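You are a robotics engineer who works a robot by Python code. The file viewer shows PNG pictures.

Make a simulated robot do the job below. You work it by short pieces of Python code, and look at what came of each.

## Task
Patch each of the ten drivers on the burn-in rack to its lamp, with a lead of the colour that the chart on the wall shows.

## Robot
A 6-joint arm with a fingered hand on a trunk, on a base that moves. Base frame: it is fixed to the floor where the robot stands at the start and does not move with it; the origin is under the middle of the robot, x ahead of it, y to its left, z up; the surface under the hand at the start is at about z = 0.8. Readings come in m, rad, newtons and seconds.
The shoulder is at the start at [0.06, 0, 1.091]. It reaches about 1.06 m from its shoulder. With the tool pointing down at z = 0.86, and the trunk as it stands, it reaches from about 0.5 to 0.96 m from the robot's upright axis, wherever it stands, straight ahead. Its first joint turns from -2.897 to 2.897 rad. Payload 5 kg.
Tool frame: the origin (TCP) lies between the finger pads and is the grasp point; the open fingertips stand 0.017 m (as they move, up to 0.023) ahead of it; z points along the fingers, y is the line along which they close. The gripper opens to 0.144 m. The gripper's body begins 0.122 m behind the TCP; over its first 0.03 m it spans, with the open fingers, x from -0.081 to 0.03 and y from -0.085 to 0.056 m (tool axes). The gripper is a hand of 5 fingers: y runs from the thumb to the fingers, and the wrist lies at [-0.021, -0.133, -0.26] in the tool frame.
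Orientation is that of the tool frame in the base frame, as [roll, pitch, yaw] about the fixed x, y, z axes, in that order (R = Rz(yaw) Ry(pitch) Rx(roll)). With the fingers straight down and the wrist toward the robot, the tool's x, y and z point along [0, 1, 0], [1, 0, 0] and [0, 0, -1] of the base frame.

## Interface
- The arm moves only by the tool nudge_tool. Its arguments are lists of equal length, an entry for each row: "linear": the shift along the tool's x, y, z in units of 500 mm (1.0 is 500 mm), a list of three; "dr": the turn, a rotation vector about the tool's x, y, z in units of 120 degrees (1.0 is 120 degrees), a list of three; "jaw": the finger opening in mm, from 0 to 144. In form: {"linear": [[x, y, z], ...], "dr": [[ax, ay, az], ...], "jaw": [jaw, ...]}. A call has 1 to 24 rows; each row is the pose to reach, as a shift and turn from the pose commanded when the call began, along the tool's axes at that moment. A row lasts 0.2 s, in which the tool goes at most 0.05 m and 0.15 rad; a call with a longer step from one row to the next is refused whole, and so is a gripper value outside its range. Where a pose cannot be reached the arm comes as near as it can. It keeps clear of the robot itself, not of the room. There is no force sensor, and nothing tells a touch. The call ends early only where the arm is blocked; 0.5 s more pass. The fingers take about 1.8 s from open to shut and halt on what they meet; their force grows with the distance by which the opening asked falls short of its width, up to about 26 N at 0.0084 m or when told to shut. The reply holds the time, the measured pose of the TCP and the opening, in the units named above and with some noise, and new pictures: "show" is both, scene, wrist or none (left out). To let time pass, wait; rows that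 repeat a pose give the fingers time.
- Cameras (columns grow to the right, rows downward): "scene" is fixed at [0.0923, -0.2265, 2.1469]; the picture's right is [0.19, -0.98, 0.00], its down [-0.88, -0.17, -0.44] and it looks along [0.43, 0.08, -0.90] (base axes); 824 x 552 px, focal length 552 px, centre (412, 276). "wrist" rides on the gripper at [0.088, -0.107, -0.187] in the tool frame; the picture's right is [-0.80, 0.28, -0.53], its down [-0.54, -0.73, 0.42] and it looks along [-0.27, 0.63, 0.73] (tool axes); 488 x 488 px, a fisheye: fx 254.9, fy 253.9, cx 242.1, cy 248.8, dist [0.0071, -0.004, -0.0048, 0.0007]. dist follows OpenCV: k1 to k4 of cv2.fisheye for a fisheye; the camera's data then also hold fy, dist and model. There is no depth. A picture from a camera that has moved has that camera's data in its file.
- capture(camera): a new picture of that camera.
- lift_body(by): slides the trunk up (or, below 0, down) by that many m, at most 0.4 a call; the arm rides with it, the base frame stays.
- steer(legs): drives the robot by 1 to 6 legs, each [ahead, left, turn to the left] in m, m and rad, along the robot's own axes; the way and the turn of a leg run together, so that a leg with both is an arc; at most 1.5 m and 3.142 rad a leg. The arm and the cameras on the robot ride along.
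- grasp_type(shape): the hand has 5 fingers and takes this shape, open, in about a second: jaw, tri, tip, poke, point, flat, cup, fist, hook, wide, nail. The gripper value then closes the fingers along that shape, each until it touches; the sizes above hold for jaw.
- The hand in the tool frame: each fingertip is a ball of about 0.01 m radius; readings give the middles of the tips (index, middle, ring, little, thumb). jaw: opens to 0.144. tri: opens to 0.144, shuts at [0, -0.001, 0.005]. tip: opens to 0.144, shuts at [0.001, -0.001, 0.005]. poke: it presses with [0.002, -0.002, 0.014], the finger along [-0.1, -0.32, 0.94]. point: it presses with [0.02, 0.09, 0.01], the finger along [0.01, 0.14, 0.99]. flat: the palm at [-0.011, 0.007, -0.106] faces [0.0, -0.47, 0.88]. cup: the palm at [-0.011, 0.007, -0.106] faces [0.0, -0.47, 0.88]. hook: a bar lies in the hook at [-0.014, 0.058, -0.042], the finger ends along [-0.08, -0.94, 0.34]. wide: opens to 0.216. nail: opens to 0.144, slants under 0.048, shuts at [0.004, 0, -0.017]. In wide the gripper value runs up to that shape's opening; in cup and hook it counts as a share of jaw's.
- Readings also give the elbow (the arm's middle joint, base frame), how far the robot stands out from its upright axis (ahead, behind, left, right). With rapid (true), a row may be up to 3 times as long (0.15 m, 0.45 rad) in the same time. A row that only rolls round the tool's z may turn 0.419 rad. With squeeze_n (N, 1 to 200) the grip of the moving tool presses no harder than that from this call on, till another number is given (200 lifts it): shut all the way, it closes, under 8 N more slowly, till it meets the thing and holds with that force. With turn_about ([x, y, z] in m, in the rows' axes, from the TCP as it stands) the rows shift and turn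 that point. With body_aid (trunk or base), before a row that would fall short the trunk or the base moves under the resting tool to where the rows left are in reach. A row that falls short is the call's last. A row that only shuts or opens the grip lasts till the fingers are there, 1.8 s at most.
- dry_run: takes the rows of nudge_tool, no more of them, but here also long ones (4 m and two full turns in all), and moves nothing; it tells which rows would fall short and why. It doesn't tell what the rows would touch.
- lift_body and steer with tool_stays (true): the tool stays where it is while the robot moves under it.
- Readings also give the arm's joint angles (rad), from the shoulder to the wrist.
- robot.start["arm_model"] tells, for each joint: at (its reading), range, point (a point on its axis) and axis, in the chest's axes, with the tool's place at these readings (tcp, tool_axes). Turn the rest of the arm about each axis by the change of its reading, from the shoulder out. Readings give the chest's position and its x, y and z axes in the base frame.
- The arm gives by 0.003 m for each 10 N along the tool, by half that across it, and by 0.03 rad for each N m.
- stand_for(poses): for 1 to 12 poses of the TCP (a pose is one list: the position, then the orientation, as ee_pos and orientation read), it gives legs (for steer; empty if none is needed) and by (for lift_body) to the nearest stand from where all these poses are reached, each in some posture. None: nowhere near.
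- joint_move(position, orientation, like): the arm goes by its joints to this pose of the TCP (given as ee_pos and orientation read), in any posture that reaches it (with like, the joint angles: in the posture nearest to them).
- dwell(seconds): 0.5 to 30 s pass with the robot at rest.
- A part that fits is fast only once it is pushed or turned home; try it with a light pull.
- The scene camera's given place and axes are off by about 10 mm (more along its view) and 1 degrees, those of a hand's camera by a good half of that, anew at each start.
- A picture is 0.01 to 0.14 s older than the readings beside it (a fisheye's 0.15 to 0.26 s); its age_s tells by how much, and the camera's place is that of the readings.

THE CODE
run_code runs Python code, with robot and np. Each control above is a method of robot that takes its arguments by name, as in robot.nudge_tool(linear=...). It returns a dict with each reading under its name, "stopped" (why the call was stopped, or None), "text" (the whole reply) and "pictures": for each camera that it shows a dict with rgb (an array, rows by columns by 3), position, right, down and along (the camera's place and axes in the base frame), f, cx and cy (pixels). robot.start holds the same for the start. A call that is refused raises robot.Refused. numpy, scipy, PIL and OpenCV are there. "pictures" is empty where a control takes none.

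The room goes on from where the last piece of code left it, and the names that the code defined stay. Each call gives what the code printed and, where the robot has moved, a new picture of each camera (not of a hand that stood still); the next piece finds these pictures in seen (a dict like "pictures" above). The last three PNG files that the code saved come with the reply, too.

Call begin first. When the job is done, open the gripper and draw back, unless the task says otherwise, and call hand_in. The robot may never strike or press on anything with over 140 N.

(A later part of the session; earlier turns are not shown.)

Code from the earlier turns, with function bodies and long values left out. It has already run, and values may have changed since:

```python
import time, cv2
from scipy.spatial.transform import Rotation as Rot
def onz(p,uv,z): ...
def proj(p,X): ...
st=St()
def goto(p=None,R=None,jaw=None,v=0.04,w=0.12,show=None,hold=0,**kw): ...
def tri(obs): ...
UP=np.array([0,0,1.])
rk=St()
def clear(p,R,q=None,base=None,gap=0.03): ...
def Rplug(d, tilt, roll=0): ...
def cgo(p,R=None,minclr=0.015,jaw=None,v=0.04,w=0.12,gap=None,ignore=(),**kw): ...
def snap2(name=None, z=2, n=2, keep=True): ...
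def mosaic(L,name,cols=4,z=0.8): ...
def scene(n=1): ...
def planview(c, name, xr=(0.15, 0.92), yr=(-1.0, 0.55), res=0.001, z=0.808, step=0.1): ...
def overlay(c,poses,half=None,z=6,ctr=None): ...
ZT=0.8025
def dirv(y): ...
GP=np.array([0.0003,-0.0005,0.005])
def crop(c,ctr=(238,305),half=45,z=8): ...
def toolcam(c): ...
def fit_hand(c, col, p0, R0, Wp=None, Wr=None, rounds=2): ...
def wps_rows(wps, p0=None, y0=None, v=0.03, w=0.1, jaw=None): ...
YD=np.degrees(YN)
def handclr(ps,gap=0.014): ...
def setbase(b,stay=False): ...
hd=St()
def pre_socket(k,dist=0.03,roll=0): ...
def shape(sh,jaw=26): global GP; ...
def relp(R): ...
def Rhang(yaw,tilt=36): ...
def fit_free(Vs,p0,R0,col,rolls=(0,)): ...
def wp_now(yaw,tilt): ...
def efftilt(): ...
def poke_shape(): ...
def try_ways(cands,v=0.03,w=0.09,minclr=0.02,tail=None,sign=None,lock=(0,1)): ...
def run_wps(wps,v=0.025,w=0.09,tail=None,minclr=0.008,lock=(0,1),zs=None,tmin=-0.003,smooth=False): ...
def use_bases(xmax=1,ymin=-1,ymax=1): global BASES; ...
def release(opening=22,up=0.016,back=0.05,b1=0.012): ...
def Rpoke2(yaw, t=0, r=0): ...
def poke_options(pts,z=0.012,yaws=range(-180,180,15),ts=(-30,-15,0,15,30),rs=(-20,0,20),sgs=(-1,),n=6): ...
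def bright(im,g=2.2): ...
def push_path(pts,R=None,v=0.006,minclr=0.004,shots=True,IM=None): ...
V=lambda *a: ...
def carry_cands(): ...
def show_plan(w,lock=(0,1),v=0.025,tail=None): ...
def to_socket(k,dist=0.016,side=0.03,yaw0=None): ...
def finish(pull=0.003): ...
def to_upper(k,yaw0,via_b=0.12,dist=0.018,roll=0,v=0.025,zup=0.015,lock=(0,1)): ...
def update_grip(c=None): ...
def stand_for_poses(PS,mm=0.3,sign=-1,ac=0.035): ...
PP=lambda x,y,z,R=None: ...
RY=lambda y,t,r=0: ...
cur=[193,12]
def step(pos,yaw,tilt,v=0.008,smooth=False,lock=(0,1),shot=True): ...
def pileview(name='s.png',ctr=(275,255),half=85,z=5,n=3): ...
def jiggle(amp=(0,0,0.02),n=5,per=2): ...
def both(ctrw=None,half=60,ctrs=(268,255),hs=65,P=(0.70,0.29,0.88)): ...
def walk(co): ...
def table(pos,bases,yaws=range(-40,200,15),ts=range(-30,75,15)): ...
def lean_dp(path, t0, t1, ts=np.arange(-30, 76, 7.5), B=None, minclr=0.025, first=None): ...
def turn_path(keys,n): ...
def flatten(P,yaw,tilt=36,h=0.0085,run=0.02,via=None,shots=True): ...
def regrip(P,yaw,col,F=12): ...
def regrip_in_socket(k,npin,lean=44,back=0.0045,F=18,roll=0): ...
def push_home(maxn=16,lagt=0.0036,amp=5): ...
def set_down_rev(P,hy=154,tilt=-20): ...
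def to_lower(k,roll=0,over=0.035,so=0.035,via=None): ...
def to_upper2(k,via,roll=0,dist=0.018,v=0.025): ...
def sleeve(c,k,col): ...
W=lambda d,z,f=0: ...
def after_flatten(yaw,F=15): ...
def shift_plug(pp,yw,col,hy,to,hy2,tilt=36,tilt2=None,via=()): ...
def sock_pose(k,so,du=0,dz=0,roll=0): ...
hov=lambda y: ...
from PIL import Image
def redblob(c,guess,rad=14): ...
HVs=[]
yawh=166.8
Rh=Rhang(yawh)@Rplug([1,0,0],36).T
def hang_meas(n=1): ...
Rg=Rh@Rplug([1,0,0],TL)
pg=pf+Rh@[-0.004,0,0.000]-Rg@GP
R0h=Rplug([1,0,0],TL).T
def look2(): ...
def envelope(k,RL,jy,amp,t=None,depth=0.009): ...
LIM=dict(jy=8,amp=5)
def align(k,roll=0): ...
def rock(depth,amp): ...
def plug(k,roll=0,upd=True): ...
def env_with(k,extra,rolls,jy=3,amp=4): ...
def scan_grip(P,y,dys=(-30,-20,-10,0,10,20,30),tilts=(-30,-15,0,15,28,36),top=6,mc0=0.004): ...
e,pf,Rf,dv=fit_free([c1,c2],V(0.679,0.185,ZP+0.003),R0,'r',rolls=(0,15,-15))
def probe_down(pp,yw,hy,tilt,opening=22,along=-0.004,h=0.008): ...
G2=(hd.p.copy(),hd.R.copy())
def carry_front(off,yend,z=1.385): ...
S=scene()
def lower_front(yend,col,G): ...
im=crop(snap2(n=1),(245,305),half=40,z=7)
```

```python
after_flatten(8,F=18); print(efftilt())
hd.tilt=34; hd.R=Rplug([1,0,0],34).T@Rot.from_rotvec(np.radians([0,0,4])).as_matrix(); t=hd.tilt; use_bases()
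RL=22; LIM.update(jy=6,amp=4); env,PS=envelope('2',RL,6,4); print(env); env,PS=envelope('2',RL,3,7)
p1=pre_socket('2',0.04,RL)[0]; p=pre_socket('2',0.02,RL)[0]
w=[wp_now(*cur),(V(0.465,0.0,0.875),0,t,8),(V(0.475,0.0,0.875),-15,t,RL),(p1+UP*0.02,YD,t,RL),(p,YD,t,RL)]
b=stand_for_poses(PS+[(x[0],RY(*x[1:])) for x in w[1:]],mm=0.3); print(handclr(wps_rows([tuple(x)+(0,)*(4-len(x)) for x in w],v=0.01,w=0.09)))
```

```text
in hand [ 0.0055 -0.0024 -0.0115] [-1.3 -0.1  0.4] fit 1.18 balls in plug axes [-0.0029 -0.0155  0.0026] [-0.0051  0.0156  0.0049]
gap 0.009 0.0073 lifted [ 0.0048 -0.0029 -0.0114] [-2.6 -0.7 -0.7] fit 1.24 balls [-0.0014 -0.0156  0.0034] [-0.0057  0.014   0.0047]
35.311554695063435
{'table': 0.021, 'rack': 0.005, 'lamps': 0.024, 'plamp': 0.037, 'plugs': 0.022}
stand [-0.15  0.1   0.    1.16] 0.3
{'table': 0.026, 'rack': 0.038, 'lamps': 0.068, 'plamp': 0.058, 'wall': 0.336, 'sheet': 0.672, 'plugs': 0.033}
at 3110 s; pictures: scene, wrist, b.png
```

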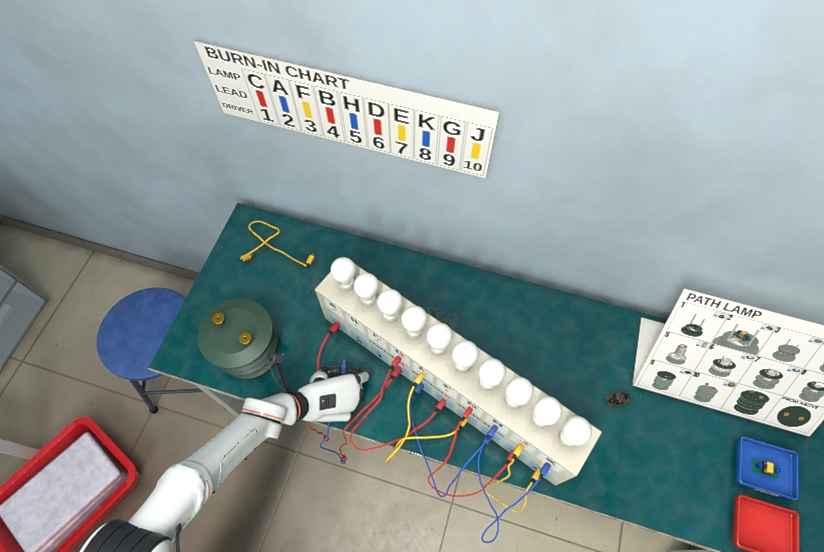

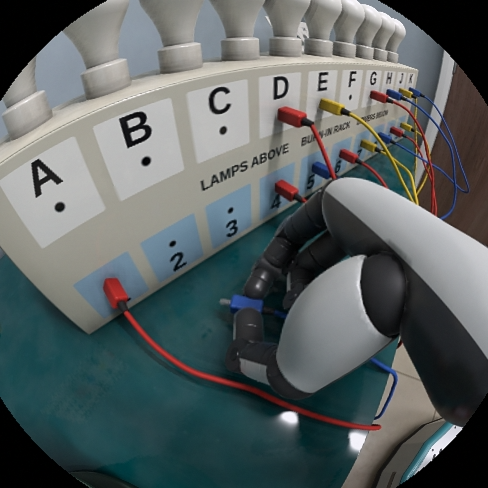

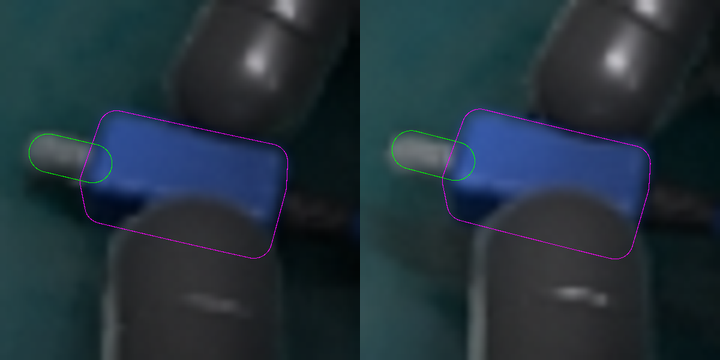

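```python
run_wps(w[:2],v=0.012); setbase(b,True); w[1]=(st.p.copy(),0,t,8)
run_wps(w[1:],v=0.012,tail=[pre_socket('2',-0.012,RL)[0]],minclr=0.012); cur[:]=[YD,t]
goto(jaw=0,hold=3,squeeze_n=20); c=snap2(n=2)
p,R,e=fit_hand(c,'b',hd.p,hd.R,np.array([hd.R[:,0]/0.002,hd.R[:,1]/0.0004,hd.R[:,2]/0.001]),np.array([1/0.04,1/0.03,1/0.1]),rounds=3); print(p,relp(R),e,c['gap'],c['tips'][[0,4]])
mosaic([overlay(toolcam(c),[(p,R)],half=40,z=7),bright(crop(c,(240,300),40,7),1.7)],'a.png',cols=2,z=1)
```

```text
plan ((0.03, 0.3), []) 6 {'table': 0.028, 'rack': 0.055, 'plugs': 0.045}
  tool moved by [-0.002   0.0016 -0.0006] base [-0.1491  0.1006  0.0004  1.1732]
plan ((0.06, 0.3), []) 12 {'table': 0.028, 'rack': 0.038, 'plamp': 0.058, 'plugs': 0.033}
[ 0.0051 -0.0032 -0.0112] [-0.9 -0.3  2.5] 0.9121512949907893 0.0062 [[ 0.005   0.0119 -0.015 ]
 [ 0.0048 -0.0167 -0.0176]]
at 3124 s; pictures: scene, wrist, a.png
```

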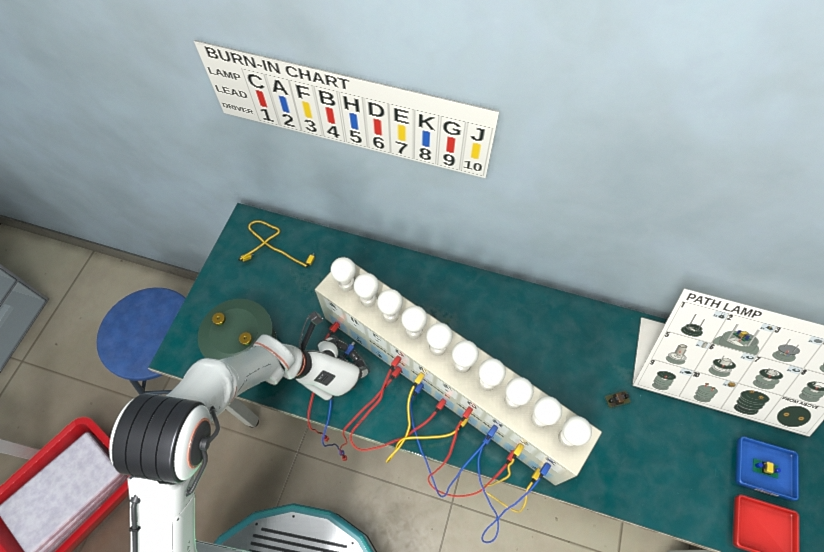

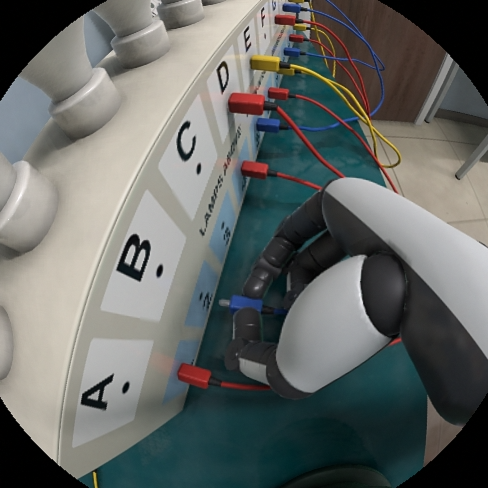

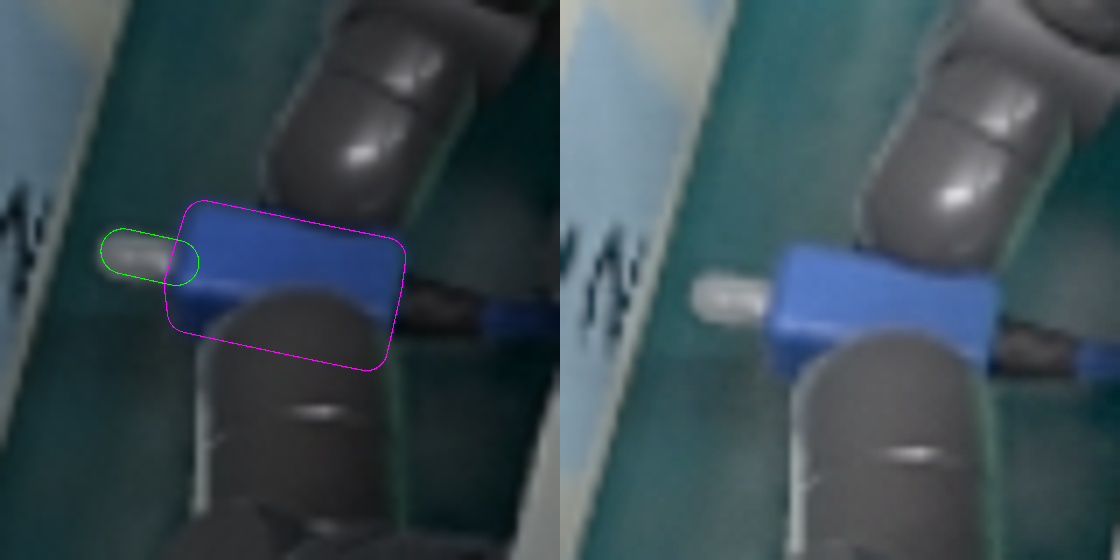

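```python
hd.p,hd.R=p,R; print(plug('2',RL,upd=False))
```

```text
{'table': 0.028, 'rack': 0.009, 'plugs': 0.027}
2 pin(u,n,z) [  0.3 -19.   -0.1] yaw,pitch [-2.7  1.2] slip -0.0 fit 0.89 dots 6 lag -0.1
2 pin(u,n,z) [ -1.  -12.5  -0. ] yaw,pitch [-1.8  2.2] slip -0.6 fit 0.88 dots 6 lag 0.9
2 pin(u,n,z) [-0.1 -6.3  0.3] yaw,pitch [-2.5  2.7] slip -0.6 fit 0.86 dots 5 lag -0.4
(0, 0) 2 pin(u,n,z) [ 0.6 -0.6 -0.1] yaw,pitch [-0.6  3. ] slip -1.0 fit 0.71 dots 4 lag 1.2
mouth True
  d 4.0 gap 6.4 2 pin(u,n,z) [ 0.6  0.8 -0.4] yaw,pitch [-0.2  1.7] slip -1.7 fit 0.76 dots 3 lag 0.6
  d 5.6 gap 6.4 2 pin(u,n,z) [ 0.3  1.7 -0.3] yaw,pitch [-1.7  2.6] slip -2.1 fit 0.81 dots 3 lag 1.2
  d 7.2 gap 6.4 2 pin(u,n,z) [-0.2  2.1  0.1] yaw,pitch [-4.1  3.4] slip -2.6 fit 0.75 dots 3 lag 2.2
  d 8.8 gap 6.6 2 pin(u,n,z) [0.2 2.6 0.3] yaw,pitch [-2.5  2.9] slip -3.4 fit 0.76 dots 3 lag 3.3
  d 10.3 gap 6.2 2 pin(u,n,z) [-0.2  3.9  0.3] yaw,pitch [-3.4  3.4] slip -3.9 fit 0.87 dots 2 lag 2.7
  d 11.9 gap 6.2 2 pin(u,n,z) [0.2 5.7 0.3] yaw,pitch [-3.6  3.3] slip -4.2 fit 1.01 dots 2 lag 2.2
  d 13.5 gap 6.2 2 pin(u,n,z) [1.  6.7 1.5] yaw,pitch [-3.2  3.5] slip -4.3 fit 1.21 dots 3 lag 3.2
  d 14.7 gap 6.5 2 pin(u,n,z) [-0.4  6.4  0.7] yaw,pitch [-2.4  2.9] slip -4.7 fit 1.42 dots 2 lag 2.7
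pull 2 pin(u,n,z) [-0.   6.3  0.1] yaw,pitch [-0.9  2.7] slip -3.3 fit 1.21 dots 2 lag -1.9
{'rack': 0.02}
2 gap to face 0.7 mm roll,pitch,yaw [19.9 -3.4  3.4] fit 0.89 dots ['A', 'B', 'C', '3', 'F']
True
at 3174 s; pictures: scene, wrist, a.png
```

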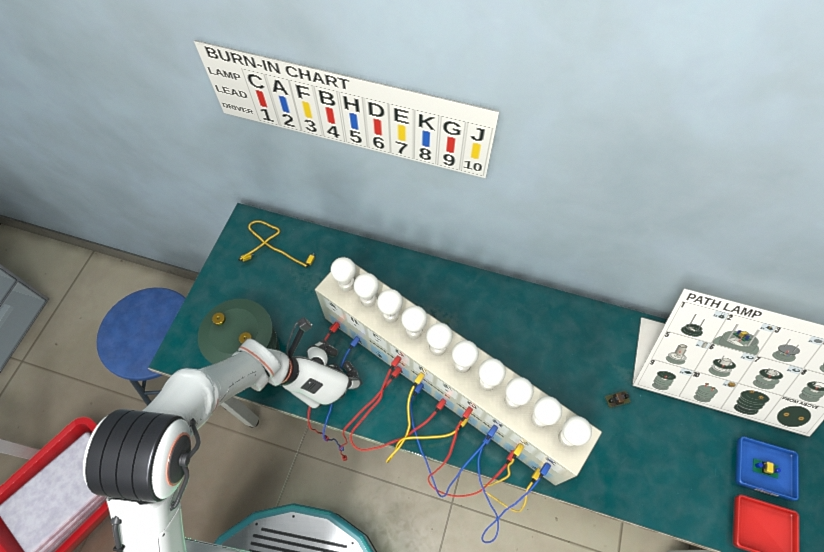

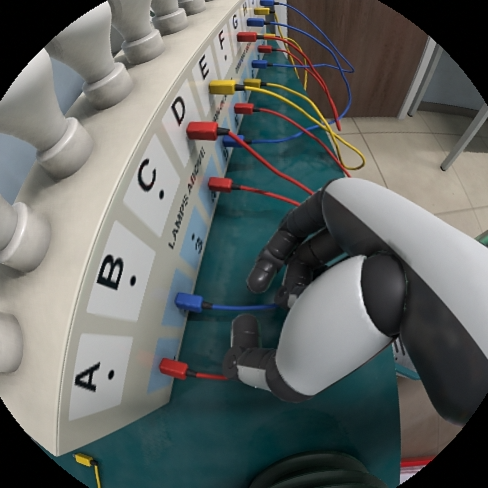

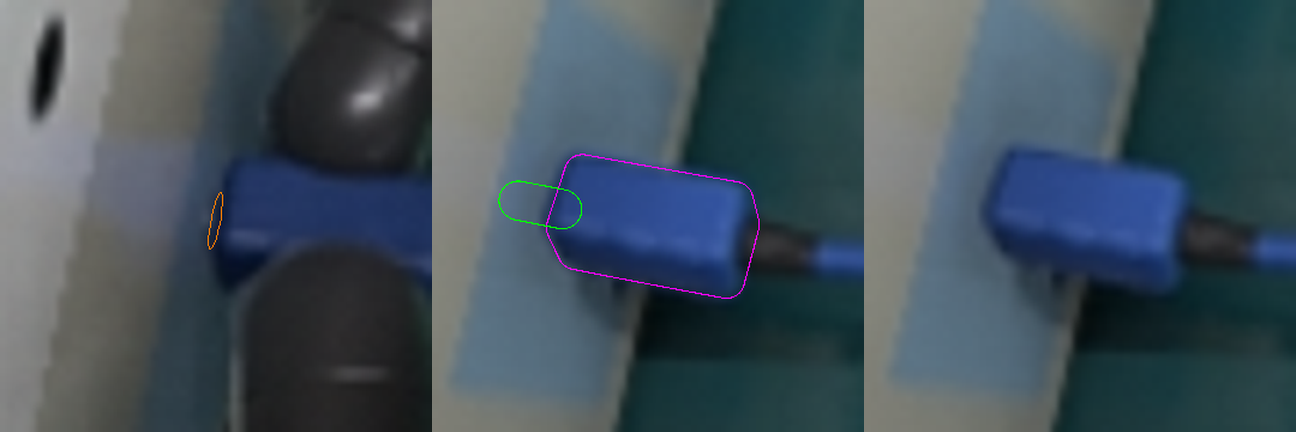

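```python
cgo(st.p+UP*0.06+rk.u*0.005,minclr=0.01,v=0.015); cgo(st.p+UP*0.09-rk.n*0.04,RY(-5,36,0),minclr=0.02,v=0.02); cur[:]=[-5,36]
use_bases(xmax=-0.35); setbase(V(-0.4,0.15,0,1.16),True); step((0.16,0.03,1.0),0,25,v=0.02,shot=False); robot.dwell(seconds=1)
c=snap2(n=2); S=scene(2); Image.fromarray(crop(S,(330,430),half=45,z=10)).save('s.png'); Image.fromarray(bright(c['rgb'],1.6)).resize((976,976),Image.BICUBIC).save('a.png')
```

```text
tool moved by [ 0.0005 -0.0029 -0.001 ] base [-0.3995  0.1489 -0.0042  1.1727]
plan ((0.54, 0.2), []) 15 {}
at 3189 s; pictures: scene, wrist, s.png, a.png
```

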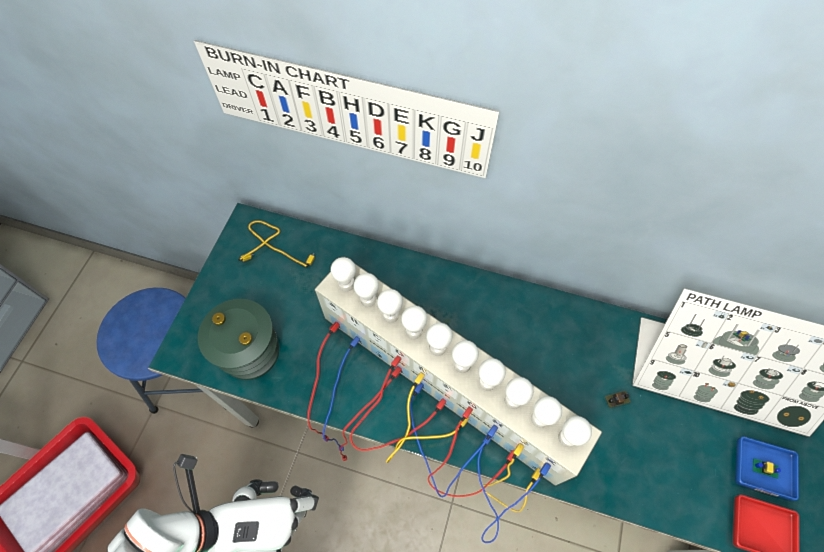

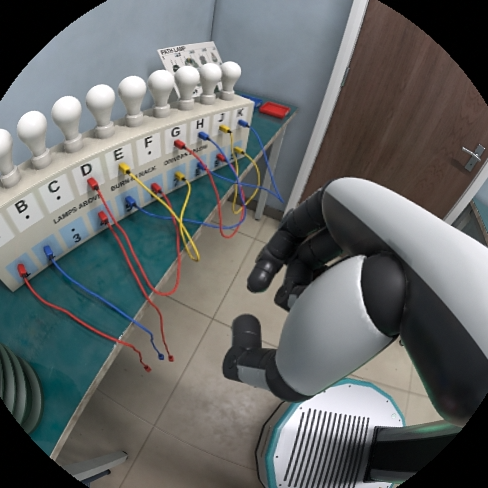

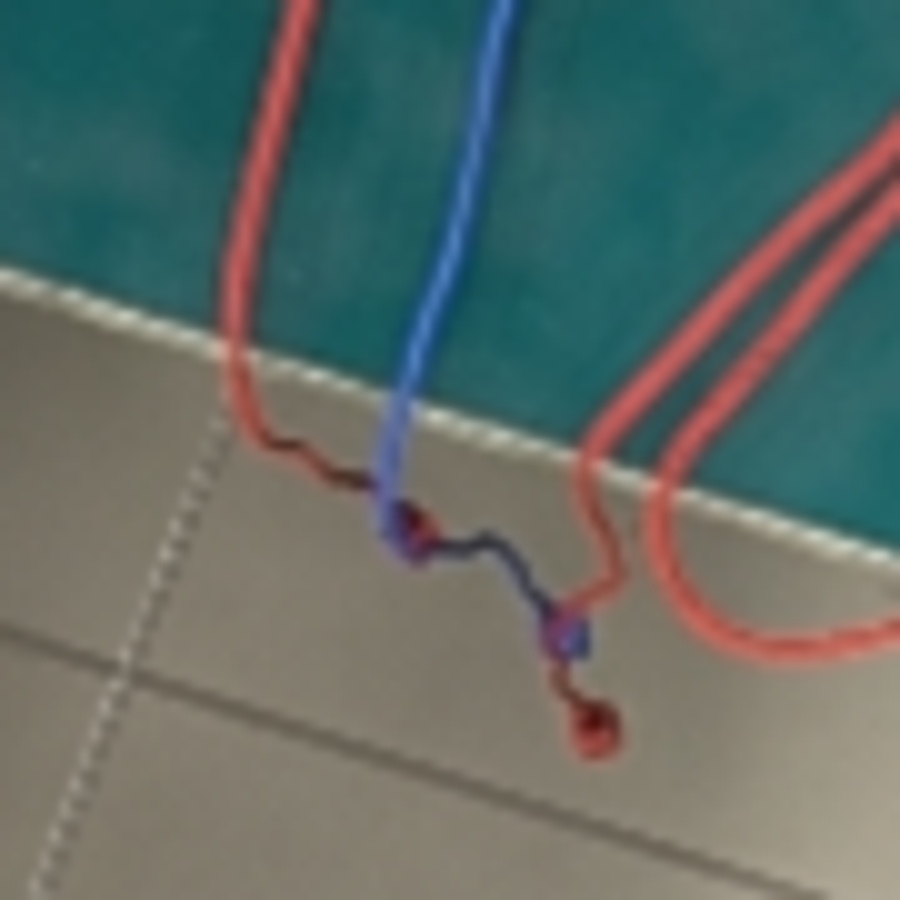

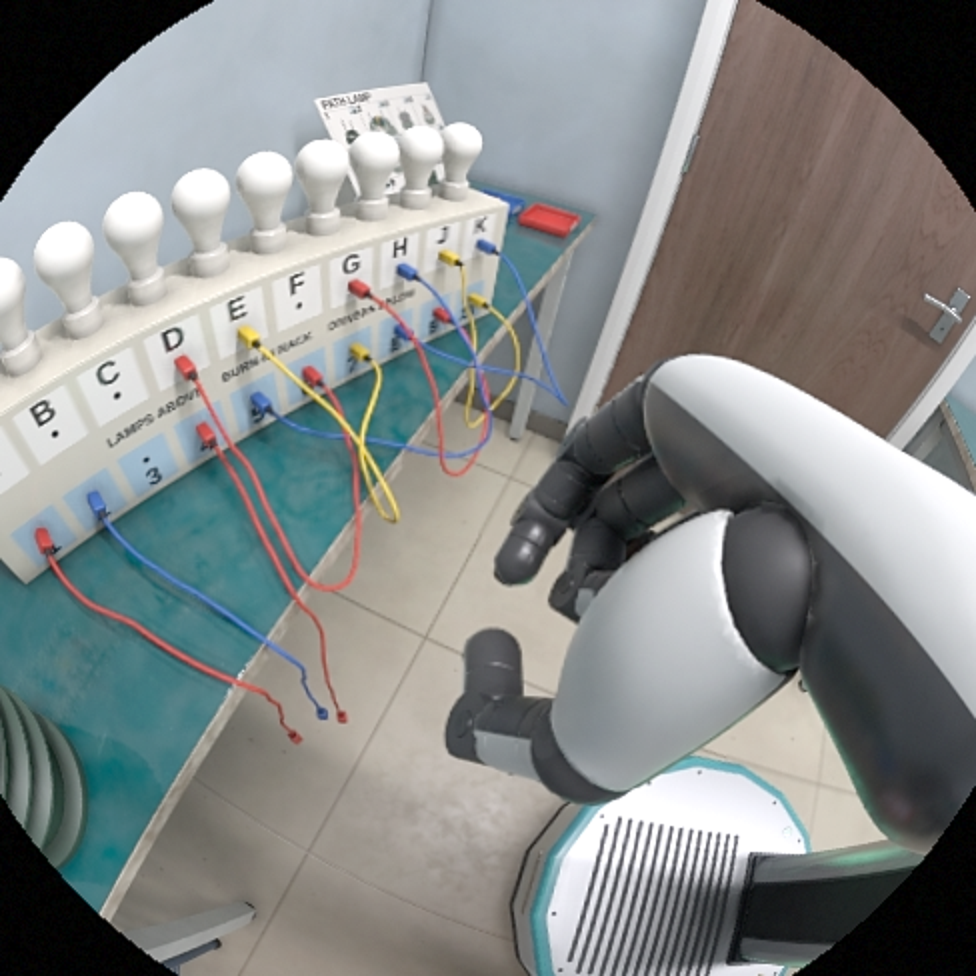

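```python
HP={}
for k,a,b_ in (('1',(415,533),(294,738)),('2',(566,634),(322,714)),('4',(596,728),(342,717))):
    X,res=tri([(S,np.array([285+a[0]/10-0.5,385+a[1]/10-0.5])),(c,np.array(b_)/2-0.5)]); HP[k]=X; print(k,X,res)
HX=HP['2']
def plan_down(HX,yaw):
    h=HX+dirv(np.radians(yaw))*0.07+UP*0.05-Rhang(yaw)@GP; y0=cur[0]
    keys=[(*(st.p-dirv(np.radians(y0))*0.035),y0),(0.11,HX[1],0.90,y0+(yaw-y0)*0.25),(0.11,HX[1],0.78,y0+(yaw-y0)*0.55),(0.15,HX[1],0.68,y0+(yaw-y0)*0.85),(*(h-dirv(np.radians(yaw))*0.035),yaw)]
    mm,b,wp=lean_dp(turn_path(keys,17),cur[1],-54,ts=np.arange(-54,60,7.5)); w=[wp_now(*cur)]+wp[1:]; show_plan(w); return w
w=plan_down(HX,170)
```

```text
1 [0.3355 0.06   0.5429] [array([-0.1,  0.1]), array([ 0. , -0.1])]
2 [0.3181 0.0131 0.529 ] [array([-0.1,  0.1]), array([-0. , -0.1])]
4 [0.2973 0.0021 0.5041] [array([-0.1,  0.2]), array([-0.2, -0.1])]
lean_dp margin 0.28 base [-0.45  0.15  0.    1.16] [ 28.5  13.5  -1.5  -9.  -24.  -31.5 -39.  -46.5 -54.  -54.  -54.  -54.  -54.  -54.  -54.  -54.  -54. ]
55 ((1.25, 0.3), [(0, [0.16, 0.03, 1.0], [-0.5, 0.2, 0.0, 1.16])]) {}
at 3189 s; pictures: none, as the robot has not moved
```

```python
planview(S,'a.png',xr=(0.25,0.62),yr=(-0.2,0.3),res=0.0005,step=0.05)
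use_bases(xmax=-0.1)
o=poke_options([(0.35,0.042),(0.36,0.15),(0.345,-0.008)],z=0.010,n=10)
```

```text
(0.055, 75, 0, 0, -1, 0.043, 0.002, 0.75, [-0.3, -0.4, 0.0, 1.16], 276)
   (0.055, 60, 0, 0, -1, 0.048, 0.002, 0.75, [-0.35, -0.25, 0.0, 1.16], 302)
   (0.055, 45, 0, 0, -1, 0.05, 0.002, 0.75, [-0.4, -0.05, 0.0, 1.16], 323)
   (0.053, 30, 0, 0, -1, 0.038, 0.002, 0.75, [-0.4, 0.1, 0.0, 1.16], 256)
   (0.052, 105, 15, 0, -1, 0.042, 0.001, 0.72, [-0.35, 0.2, 0.0, 1.16], 370)
   (0.052, 90, 15, 0, -1, 0.051, 0.001, 0.73, [-0.35, 0.3, 0.0, 1.16], 344)
   (0.052, 90, 0, 0, -1, 0.037, 0.002, 0.73, [-0.2, -0.5, 0.0, 1.16], 293)
   (0.052, 75, 15, 0, -1, 0.059, 0.001, 0.75, [-0.25, -0.5, 0.0, 1.09], 316)
   (0.052, 60, 15, 0, -1, 0.059, 0.001, 0.75, [-0.35, -0.35, 0.0, 1.16], 310)
   (0.052, 45, 15, 0, -1, 0.058, 0.001, 0.75, [-0.45, -0.15, 0.0, 1.09], 331)
at 3189 s; pictures: a.png
```

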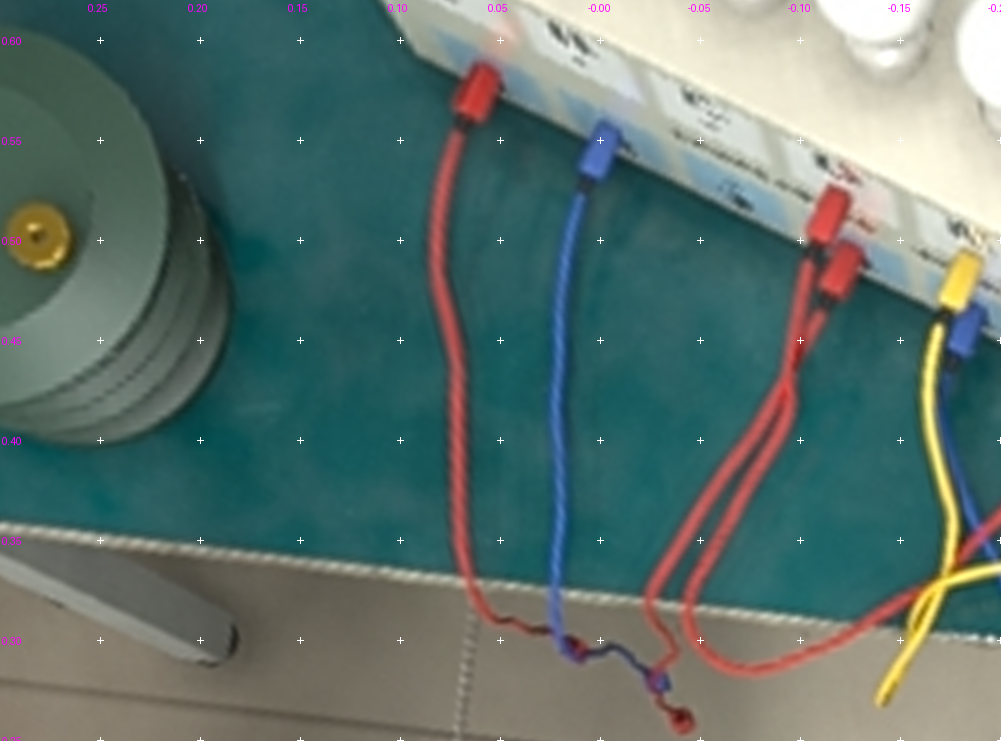

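```python
Rp=Rpoke2(50,0,0); st.shape='poke'
PS=[(PP(*x),Rp) for x in [(0.345,0.045,0.01),(0.357,0.16,0.01),(0.338,-0.003,0.01),(0.33,0.045,0.12)]]; b=stand_for_poses(PS); st.shape='nail'
setbase(b,True); cgo(PP(0.30,0.045,0.16),Rp,minclr=0.02,v=0.03); poke_shape()
I=push_path([(0.345,0.045,0.04),(0.345,0.045,0.0105),(0.357,0.165,0.0105),(0.357,0.15,0.012),(0.35,0.14,0.05),(0.338,-0.003,0.05),(0.338,-0.003,0.0105),(0.346,0.085,0.0105),(0.345,0.07,0.012),(0.33,0.06,0.06)],v=0.008,shots=False)
cgo(PP(0.18,0.06,0.15),Rp,minclr=0.02,v=0.03); shape('nail',23); robot.dwell(seconds=2)
c=snap2(n=2); S=scene(2); planview(S,'s.png',xr=(0.25,0.62),yr=(-0.2,0.3),res=0.0005,step=0.05); Image.fromarray(bright(c['rgb'],1.6)).resize((976,976),Image.BICUBIC).save('a.png')
```

```text
stand [-0.4001  0.1496 -0.0042  1.1746] 0.52
  tool moved by [0. 0. 0.] base [-0.4001  0.1496 -0.0042  1.1746]
[0.345 0.045 0.04 ] err [-0.0014 -0.001   0.0012]
[0.345 0.045 0.01 ] err [-0.     -0.0014  0.0027]
[0.357 0.165 0.01 ] err [-0.0004 -0.0008  0.0011]
[0.357 0.15  0.012] err [-0.0008 -0.0001  0.0007]
[0.35 0.14 0.05] err [-0.0009 -0.001   0.0008]
[ 0.338 -0.003  0.05 ] err [-0.0006 -0.0009  0.0012]
[ 0.338 -0.003  0.01 ] err [-0.0015 -0.0018  0.0018]
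[0.346 0.085 0.01 ] err [-0.0007 -0.0001  0.0013]
[0.345 0.07  0.012] err [-0.001   0.0003  0.0012]
[0.33 0.06 0.06] err [0.0001 0.001  0.0008]
at 3234 s; pictures: scene, wrist, s.png, a.png
```

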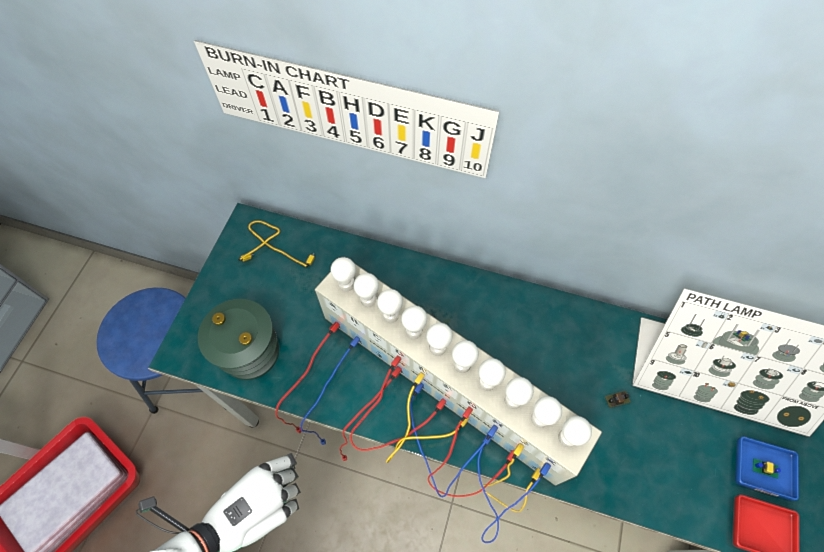

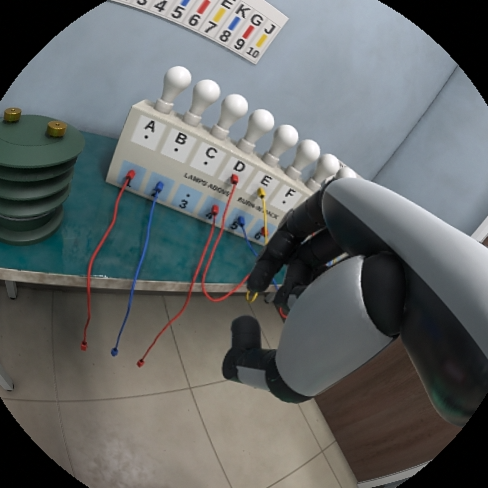

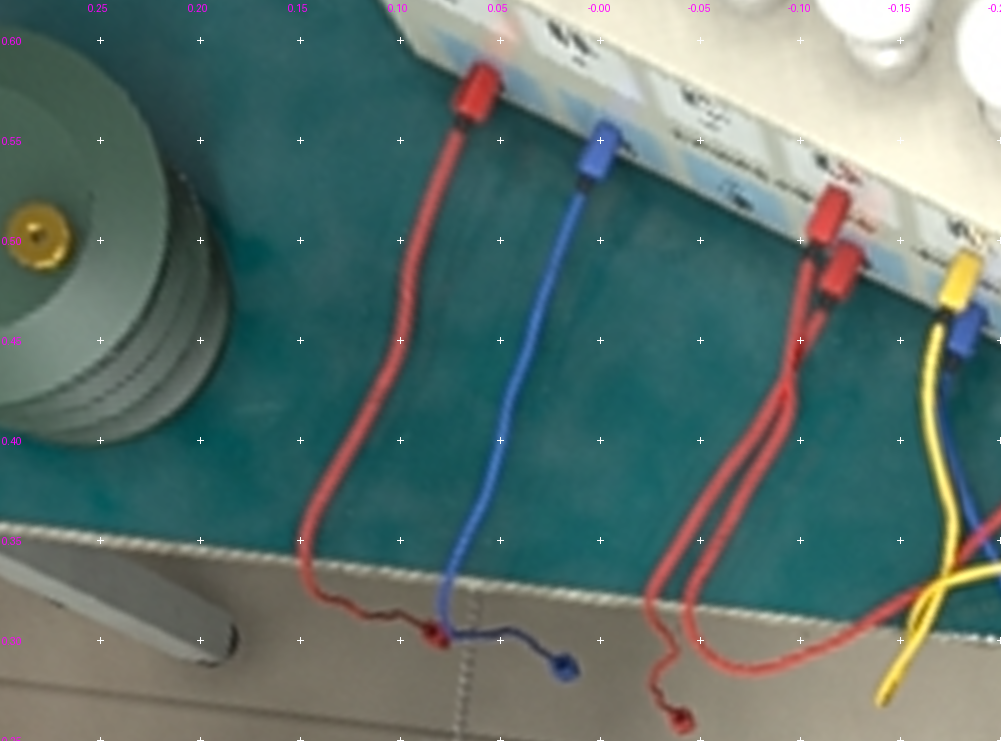

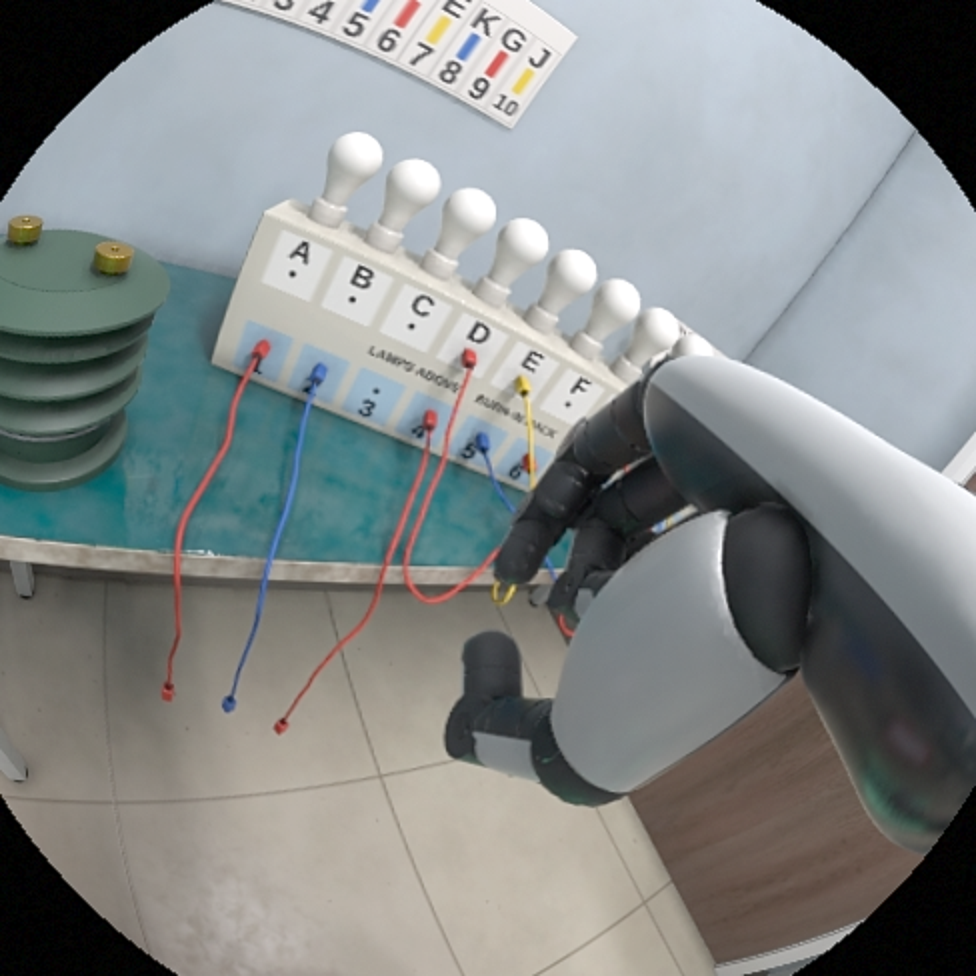

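```python
def pv(u,v,xr=(0.25,0.62),yr=(-0.2,0.3),res=0.0005): return proj(S,V(xr[1]-v*res,yr[1]-u*res,0.808))
for k,a,b_ in (('1',(437,634),(168,692)),('2',(565,667),(229,704)),('4',(682,720),(281,726))):
    X,res=tri([(S,pv(*a)),(c,np.array(b_)/2-0.5)]); HP[k]=X; print(k,X,res)
HX=HP['2']; use_bases(xmax=-0.3)
cgo(st.p,RY(50,15),minclr=0.02); cur[:]=[50,15]
w=plan_down(HX,170); run_wps(w,v=0.025,minclr=0.02); cur[:]=[170,-54]; robot.dwell(seconds=1); c=snap2(n=2); print(proj(c,HX))
```

```text
1 [0.3427 0.1412 0.549 ] [array([0. , 0.3]), array([-0.2, -0.3])]
2 [0.3264 0.069  0.5287] [array([-0.1,  0.1]), array([-0. , -0.1])]
4 [0.2989 0.0033 0.4943] [array([-0.1,  0. ]), array([ 0., -0.])]
lean_dp margin 0.27 base [-0.5   0.05  0.    1.09] [ 13.5   6.   -1.5  -9.  -16.5 -24.  -31.5 -31.5 -24.  -24.  -24.  -24.  -31.5 -39.  -46.5 -54.  -54. ]
48 None {}
plan None 48 {}
Traceback (most recent call last):
  File "code305", line 6, in <module>
    w=plan_down(HX,170); run_wps(w,v=0.025,minclr=0.02); cur[:]=[170,-54]; robot.dwell(seconds=1); c=snap2(n=2); print(proj(c,HX))
                         ~~~~~~~^^^^^^^^^^^^^^^^^^^^^^^
  File "code90", line 14, in run_wps
    if pl is None or min(v_ for k,v_ in hc.items() if k!='table')<minclr or hc['table']<tmin: raise RuntimeError('no safe plan')
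                                                                                              ^^^^^^^^^^^^^^^^^^^^^^^^^^^^^^^^^^
RuntimeError: no safe plan
at 3239 s; pictures: scene, wrist
```

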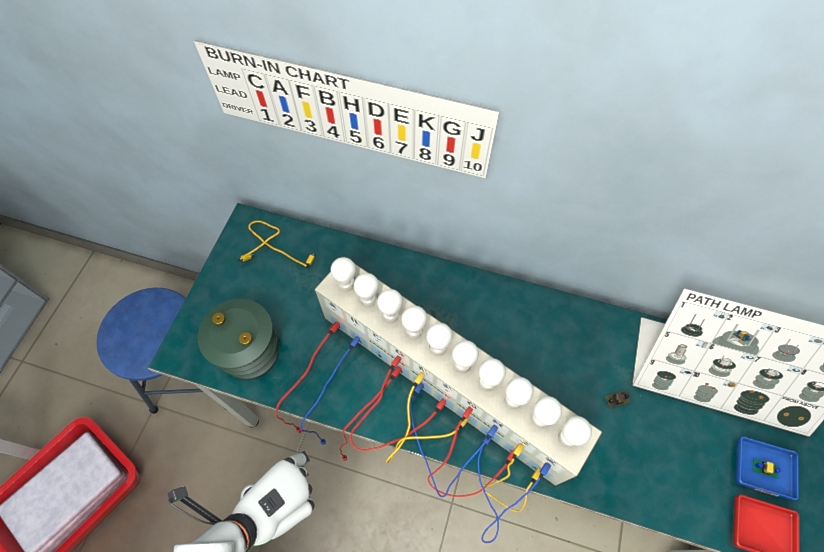

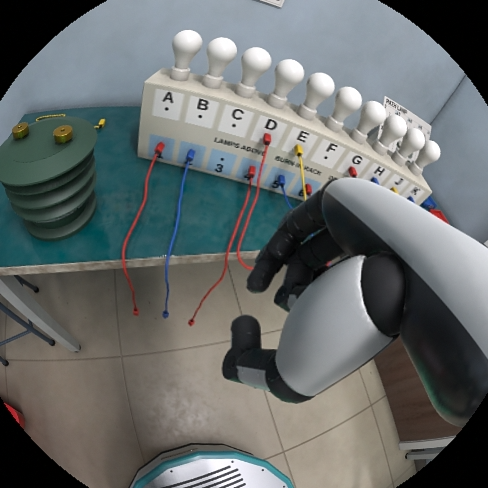

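```python
def plan_down(HX,yaw):
    h=HX+dirv(np.radians(yaw))*0.07+UP*0.05-Rhang(yaw)@GP; y0=cur[0]; cands=[]
    for x in (0.12,0.16):
        for (f1,t1),(f2,t2) in [((0.2,-10),(0.5,-40)),((0.1,-25),(0.4,-50)),((0.3,-30),(0.6,-54)),((0.4,30),(0.8,-10)),((0.5,45),(0.9,0)),((0.0,-30),(0.3,-54))]:
            cands.append([wp_now(*cur),(V(x,HX[1],0.88),y0+(yaw-y0)*f1,t1),(V(x,HX[1],0.72),y0+(yaw-y0)*f2,t2),(V(0.17,HX[1],0.62),yaw,-54),(h,yaw,-54)])
    return try_ways(cands)
w=plan_down(HX,170); print([(x[1],x[2]) for x in w]); show_plan(w)
```

```text
[(0.1, 11), (0.67, 5), (0.73, 7), (0.85, 1)]
[(50, 15), (50.0, -30), (86.0, -54), (170, -54), (170, -54)]
43 ((0.1, 0.3), []) {}
at 3239 s; pictures: none, as the robot has not moved
```

```python
run_wps(w,v=0.025,minclr=0.02); cur[:]=[170,-54]; robot.dwell(seconds=1)
def hang_views(col,yaws=(148,190,170)):
    global HVs
    HVs=[]
    for y in yaws:
        p,yy,t=hov(y); step(p,yy,t,v=0.012,shot=False); robot.dwell(seconds=0.8); HVs.append(snap2(n=2))
    res=[fit_free(HVs,HX,Rhang(170)@Rplug([1,0,0],36).T,col,rolls=(r,)) for r in (0,30,-30,60,90)]
    for e,pf,Rf,dv in res: print('%.2f'%e,pf,'face %.0f'%np.degrees(np.arctan2(Rf[1,2],Rf[0,2])),'axis',Rf[:,0].round(2),'dv %.1f'%(1000*np.abs(dv).max()))
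    e,pf,Rf,dv=min(res,key=lambda x:x[0])
    mosaic([bright(cv2.resize(overlay(c,[(pf+d,Rf)]),(500,500)),1.7) for c,d in zip(HVs,dv)],'a.png',cols=3,z=1); return res
c=snap2(n=1); print(proj(c,HX)); Image.fromarray(bright(crop(c,tuple(proj(c,HX).astype(int)),half=60,z=5),1.8)).save('b.png')
res=hang_views('b')
```

```text
plan ((0.1, 0.3), []) 43 {}
[206.4851 323.3939]
plan ((0.0, 0.3), []) 5 {}
plan ((0.01, 0.3), []) 9 {}
plan ((0.01, 0.3), []) 4 {}
1.28 [0.3381 0.071  0.5197] face 131 axis [-0.05  0.   -1.  ] dv 4.5
0.91 [0.3274 0.0681 0.5241] face 111 axis [-0.05 -0.   -1.  ] dv 0.3
0.81 [0.3285 0.0683 0.5236] face -161 axis [-0.02  0.   -1.  ] dv 0.3
0.91 [0.3276 0.0682 0.524 ] face 110 axis [-0.05 -0.   -1.  ] dv 0.6
2.13 [0.3385 0.0709 0.5214] face 74 axis [-0.09 -0.02 -1.  ] dv 16.2
at 3271 s; pictures: scene, wrist, b.png, a.png
```

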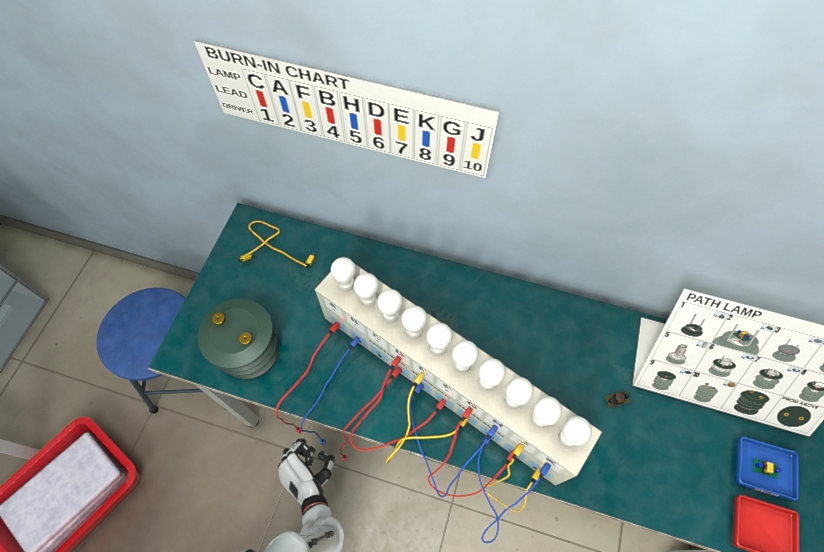

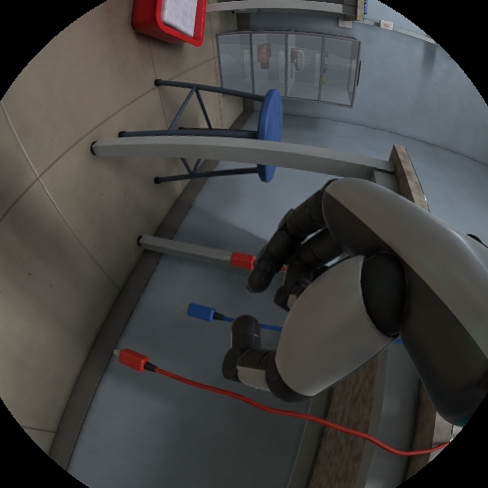

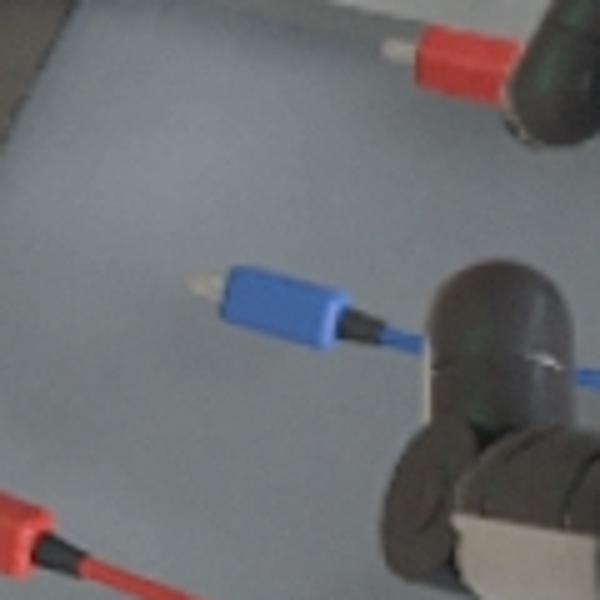

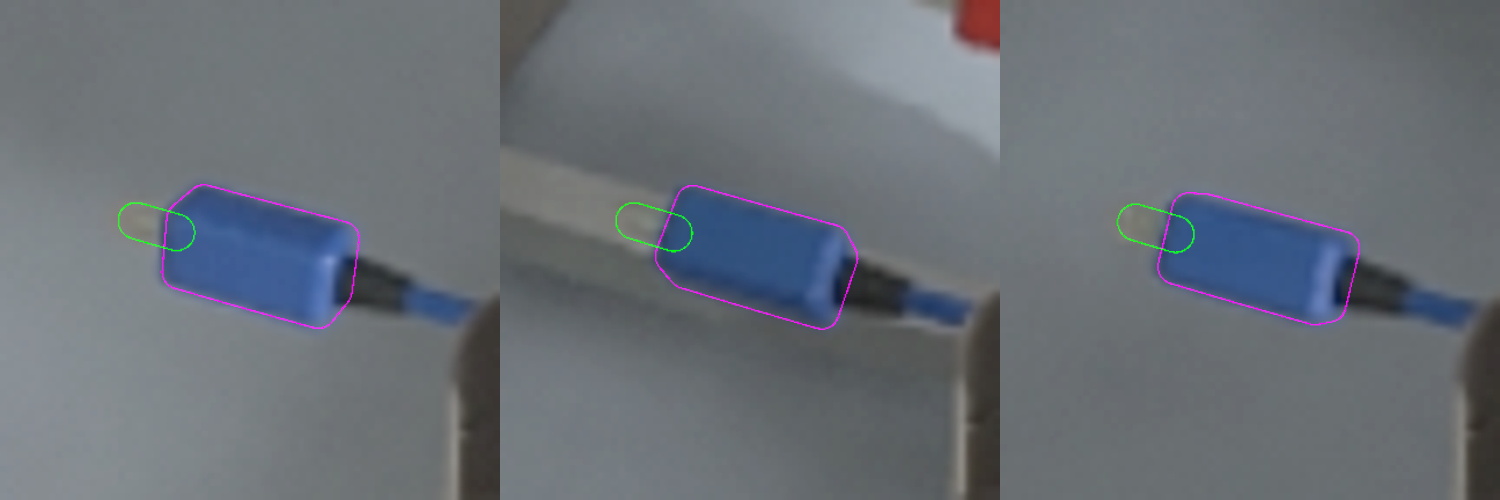

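```python
def hang_meas(col,n=1):
    c=snap2(n=n); p0=c['Ree'].T@(pf-c['ee'])
    p,R,e=fit_hand(c,col,p0,R0h,np.diag([1/0.006,1/0.0003,1/0.006]),np.array([1/0.1,1/0.1,1/0.1]),rounds=3)
    off=R0h.T@(c['tips'][[0,4]].mean(0)-p)*1000; print('pinch middle in plug frame',off.round(1),'expected',(R0h.T@(c['tips'][[0,4]].mean(0)-p0)*1000).round(1),'fit %.2f'%e)
    return c,p,R,off
def hang_approach(col,yaw,TL=33):
    global Rh,Rg,pg,R0h,yawh
    yawh=yaw; Rh=Rhang(yaw)@Rplug([1,0,0],36).T; Rg=Rh@Rplug([1,0,0],TL); pg=pf+Rh@[-0.004,0,0.0]-Rg@GP; R0h=Rplug([1,0,0],TL).T; hd.col=col; hd.tilt=TL
    print({a:b for a,b in clear(pg,Rg,gap=0.023).items() if b<0.08}); goto(jaw=23,hold=1,squeeze_n=5)
    run_wps([wp_now(*cur),(pg+Rh[:,2]*0.028,yaw,TL-90)],v=0.008,tail=[pg]); cur[:]=[yaw,TL-90]; robot.dwell(seconds=1.5); ims=[]
    for d in (0.012,0.005,0.0):
        goto(pg+Rh[:,2]*d,v=0.002,hold=2); robot.dwell(seconds=1); c,p,R,off=hang_meas(col); ims.append(bright(overlay(toolcam(c),[(p,R)],half=40,z=6),1.7))
    goto(jaw=15,hold=4,squeeze_n=5); robot.dwell(seconds=1); c=snap2(n=1); ims.append(bright(crop(c,(250,303),40,6),1.8))
    mosaic(ims,'a.png',cols=4,z=1)
e,pf,Rf,dv=res[2]; pf=pf+dv[2]; hang_approach('b',192)
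```

```text
{}
plan ((1.14, 0.3), [(0, [-0.35, 0.1, 0.0, 1.16])]) 6 {}
  tool moved by [-0.0012  0.0005  0.002 ] base [-0.3505  0.1003  0.0006  1.1733]
pinch middle in plug frame [-2.9 -0.4  2.5] expected [-3.3 -0.3 12. ] fit 3.21
pinch middle in plug frame [-3.7  1.5  4.9] expected [-3.5  0.3  4.8] fit 2.04
pinch middle in plug frame [-2.5  0.5  2.8] expected [-3.1  0.2  0.6] fit 2.34
at 3292 s; pictures: scene, wrist, a.png
```

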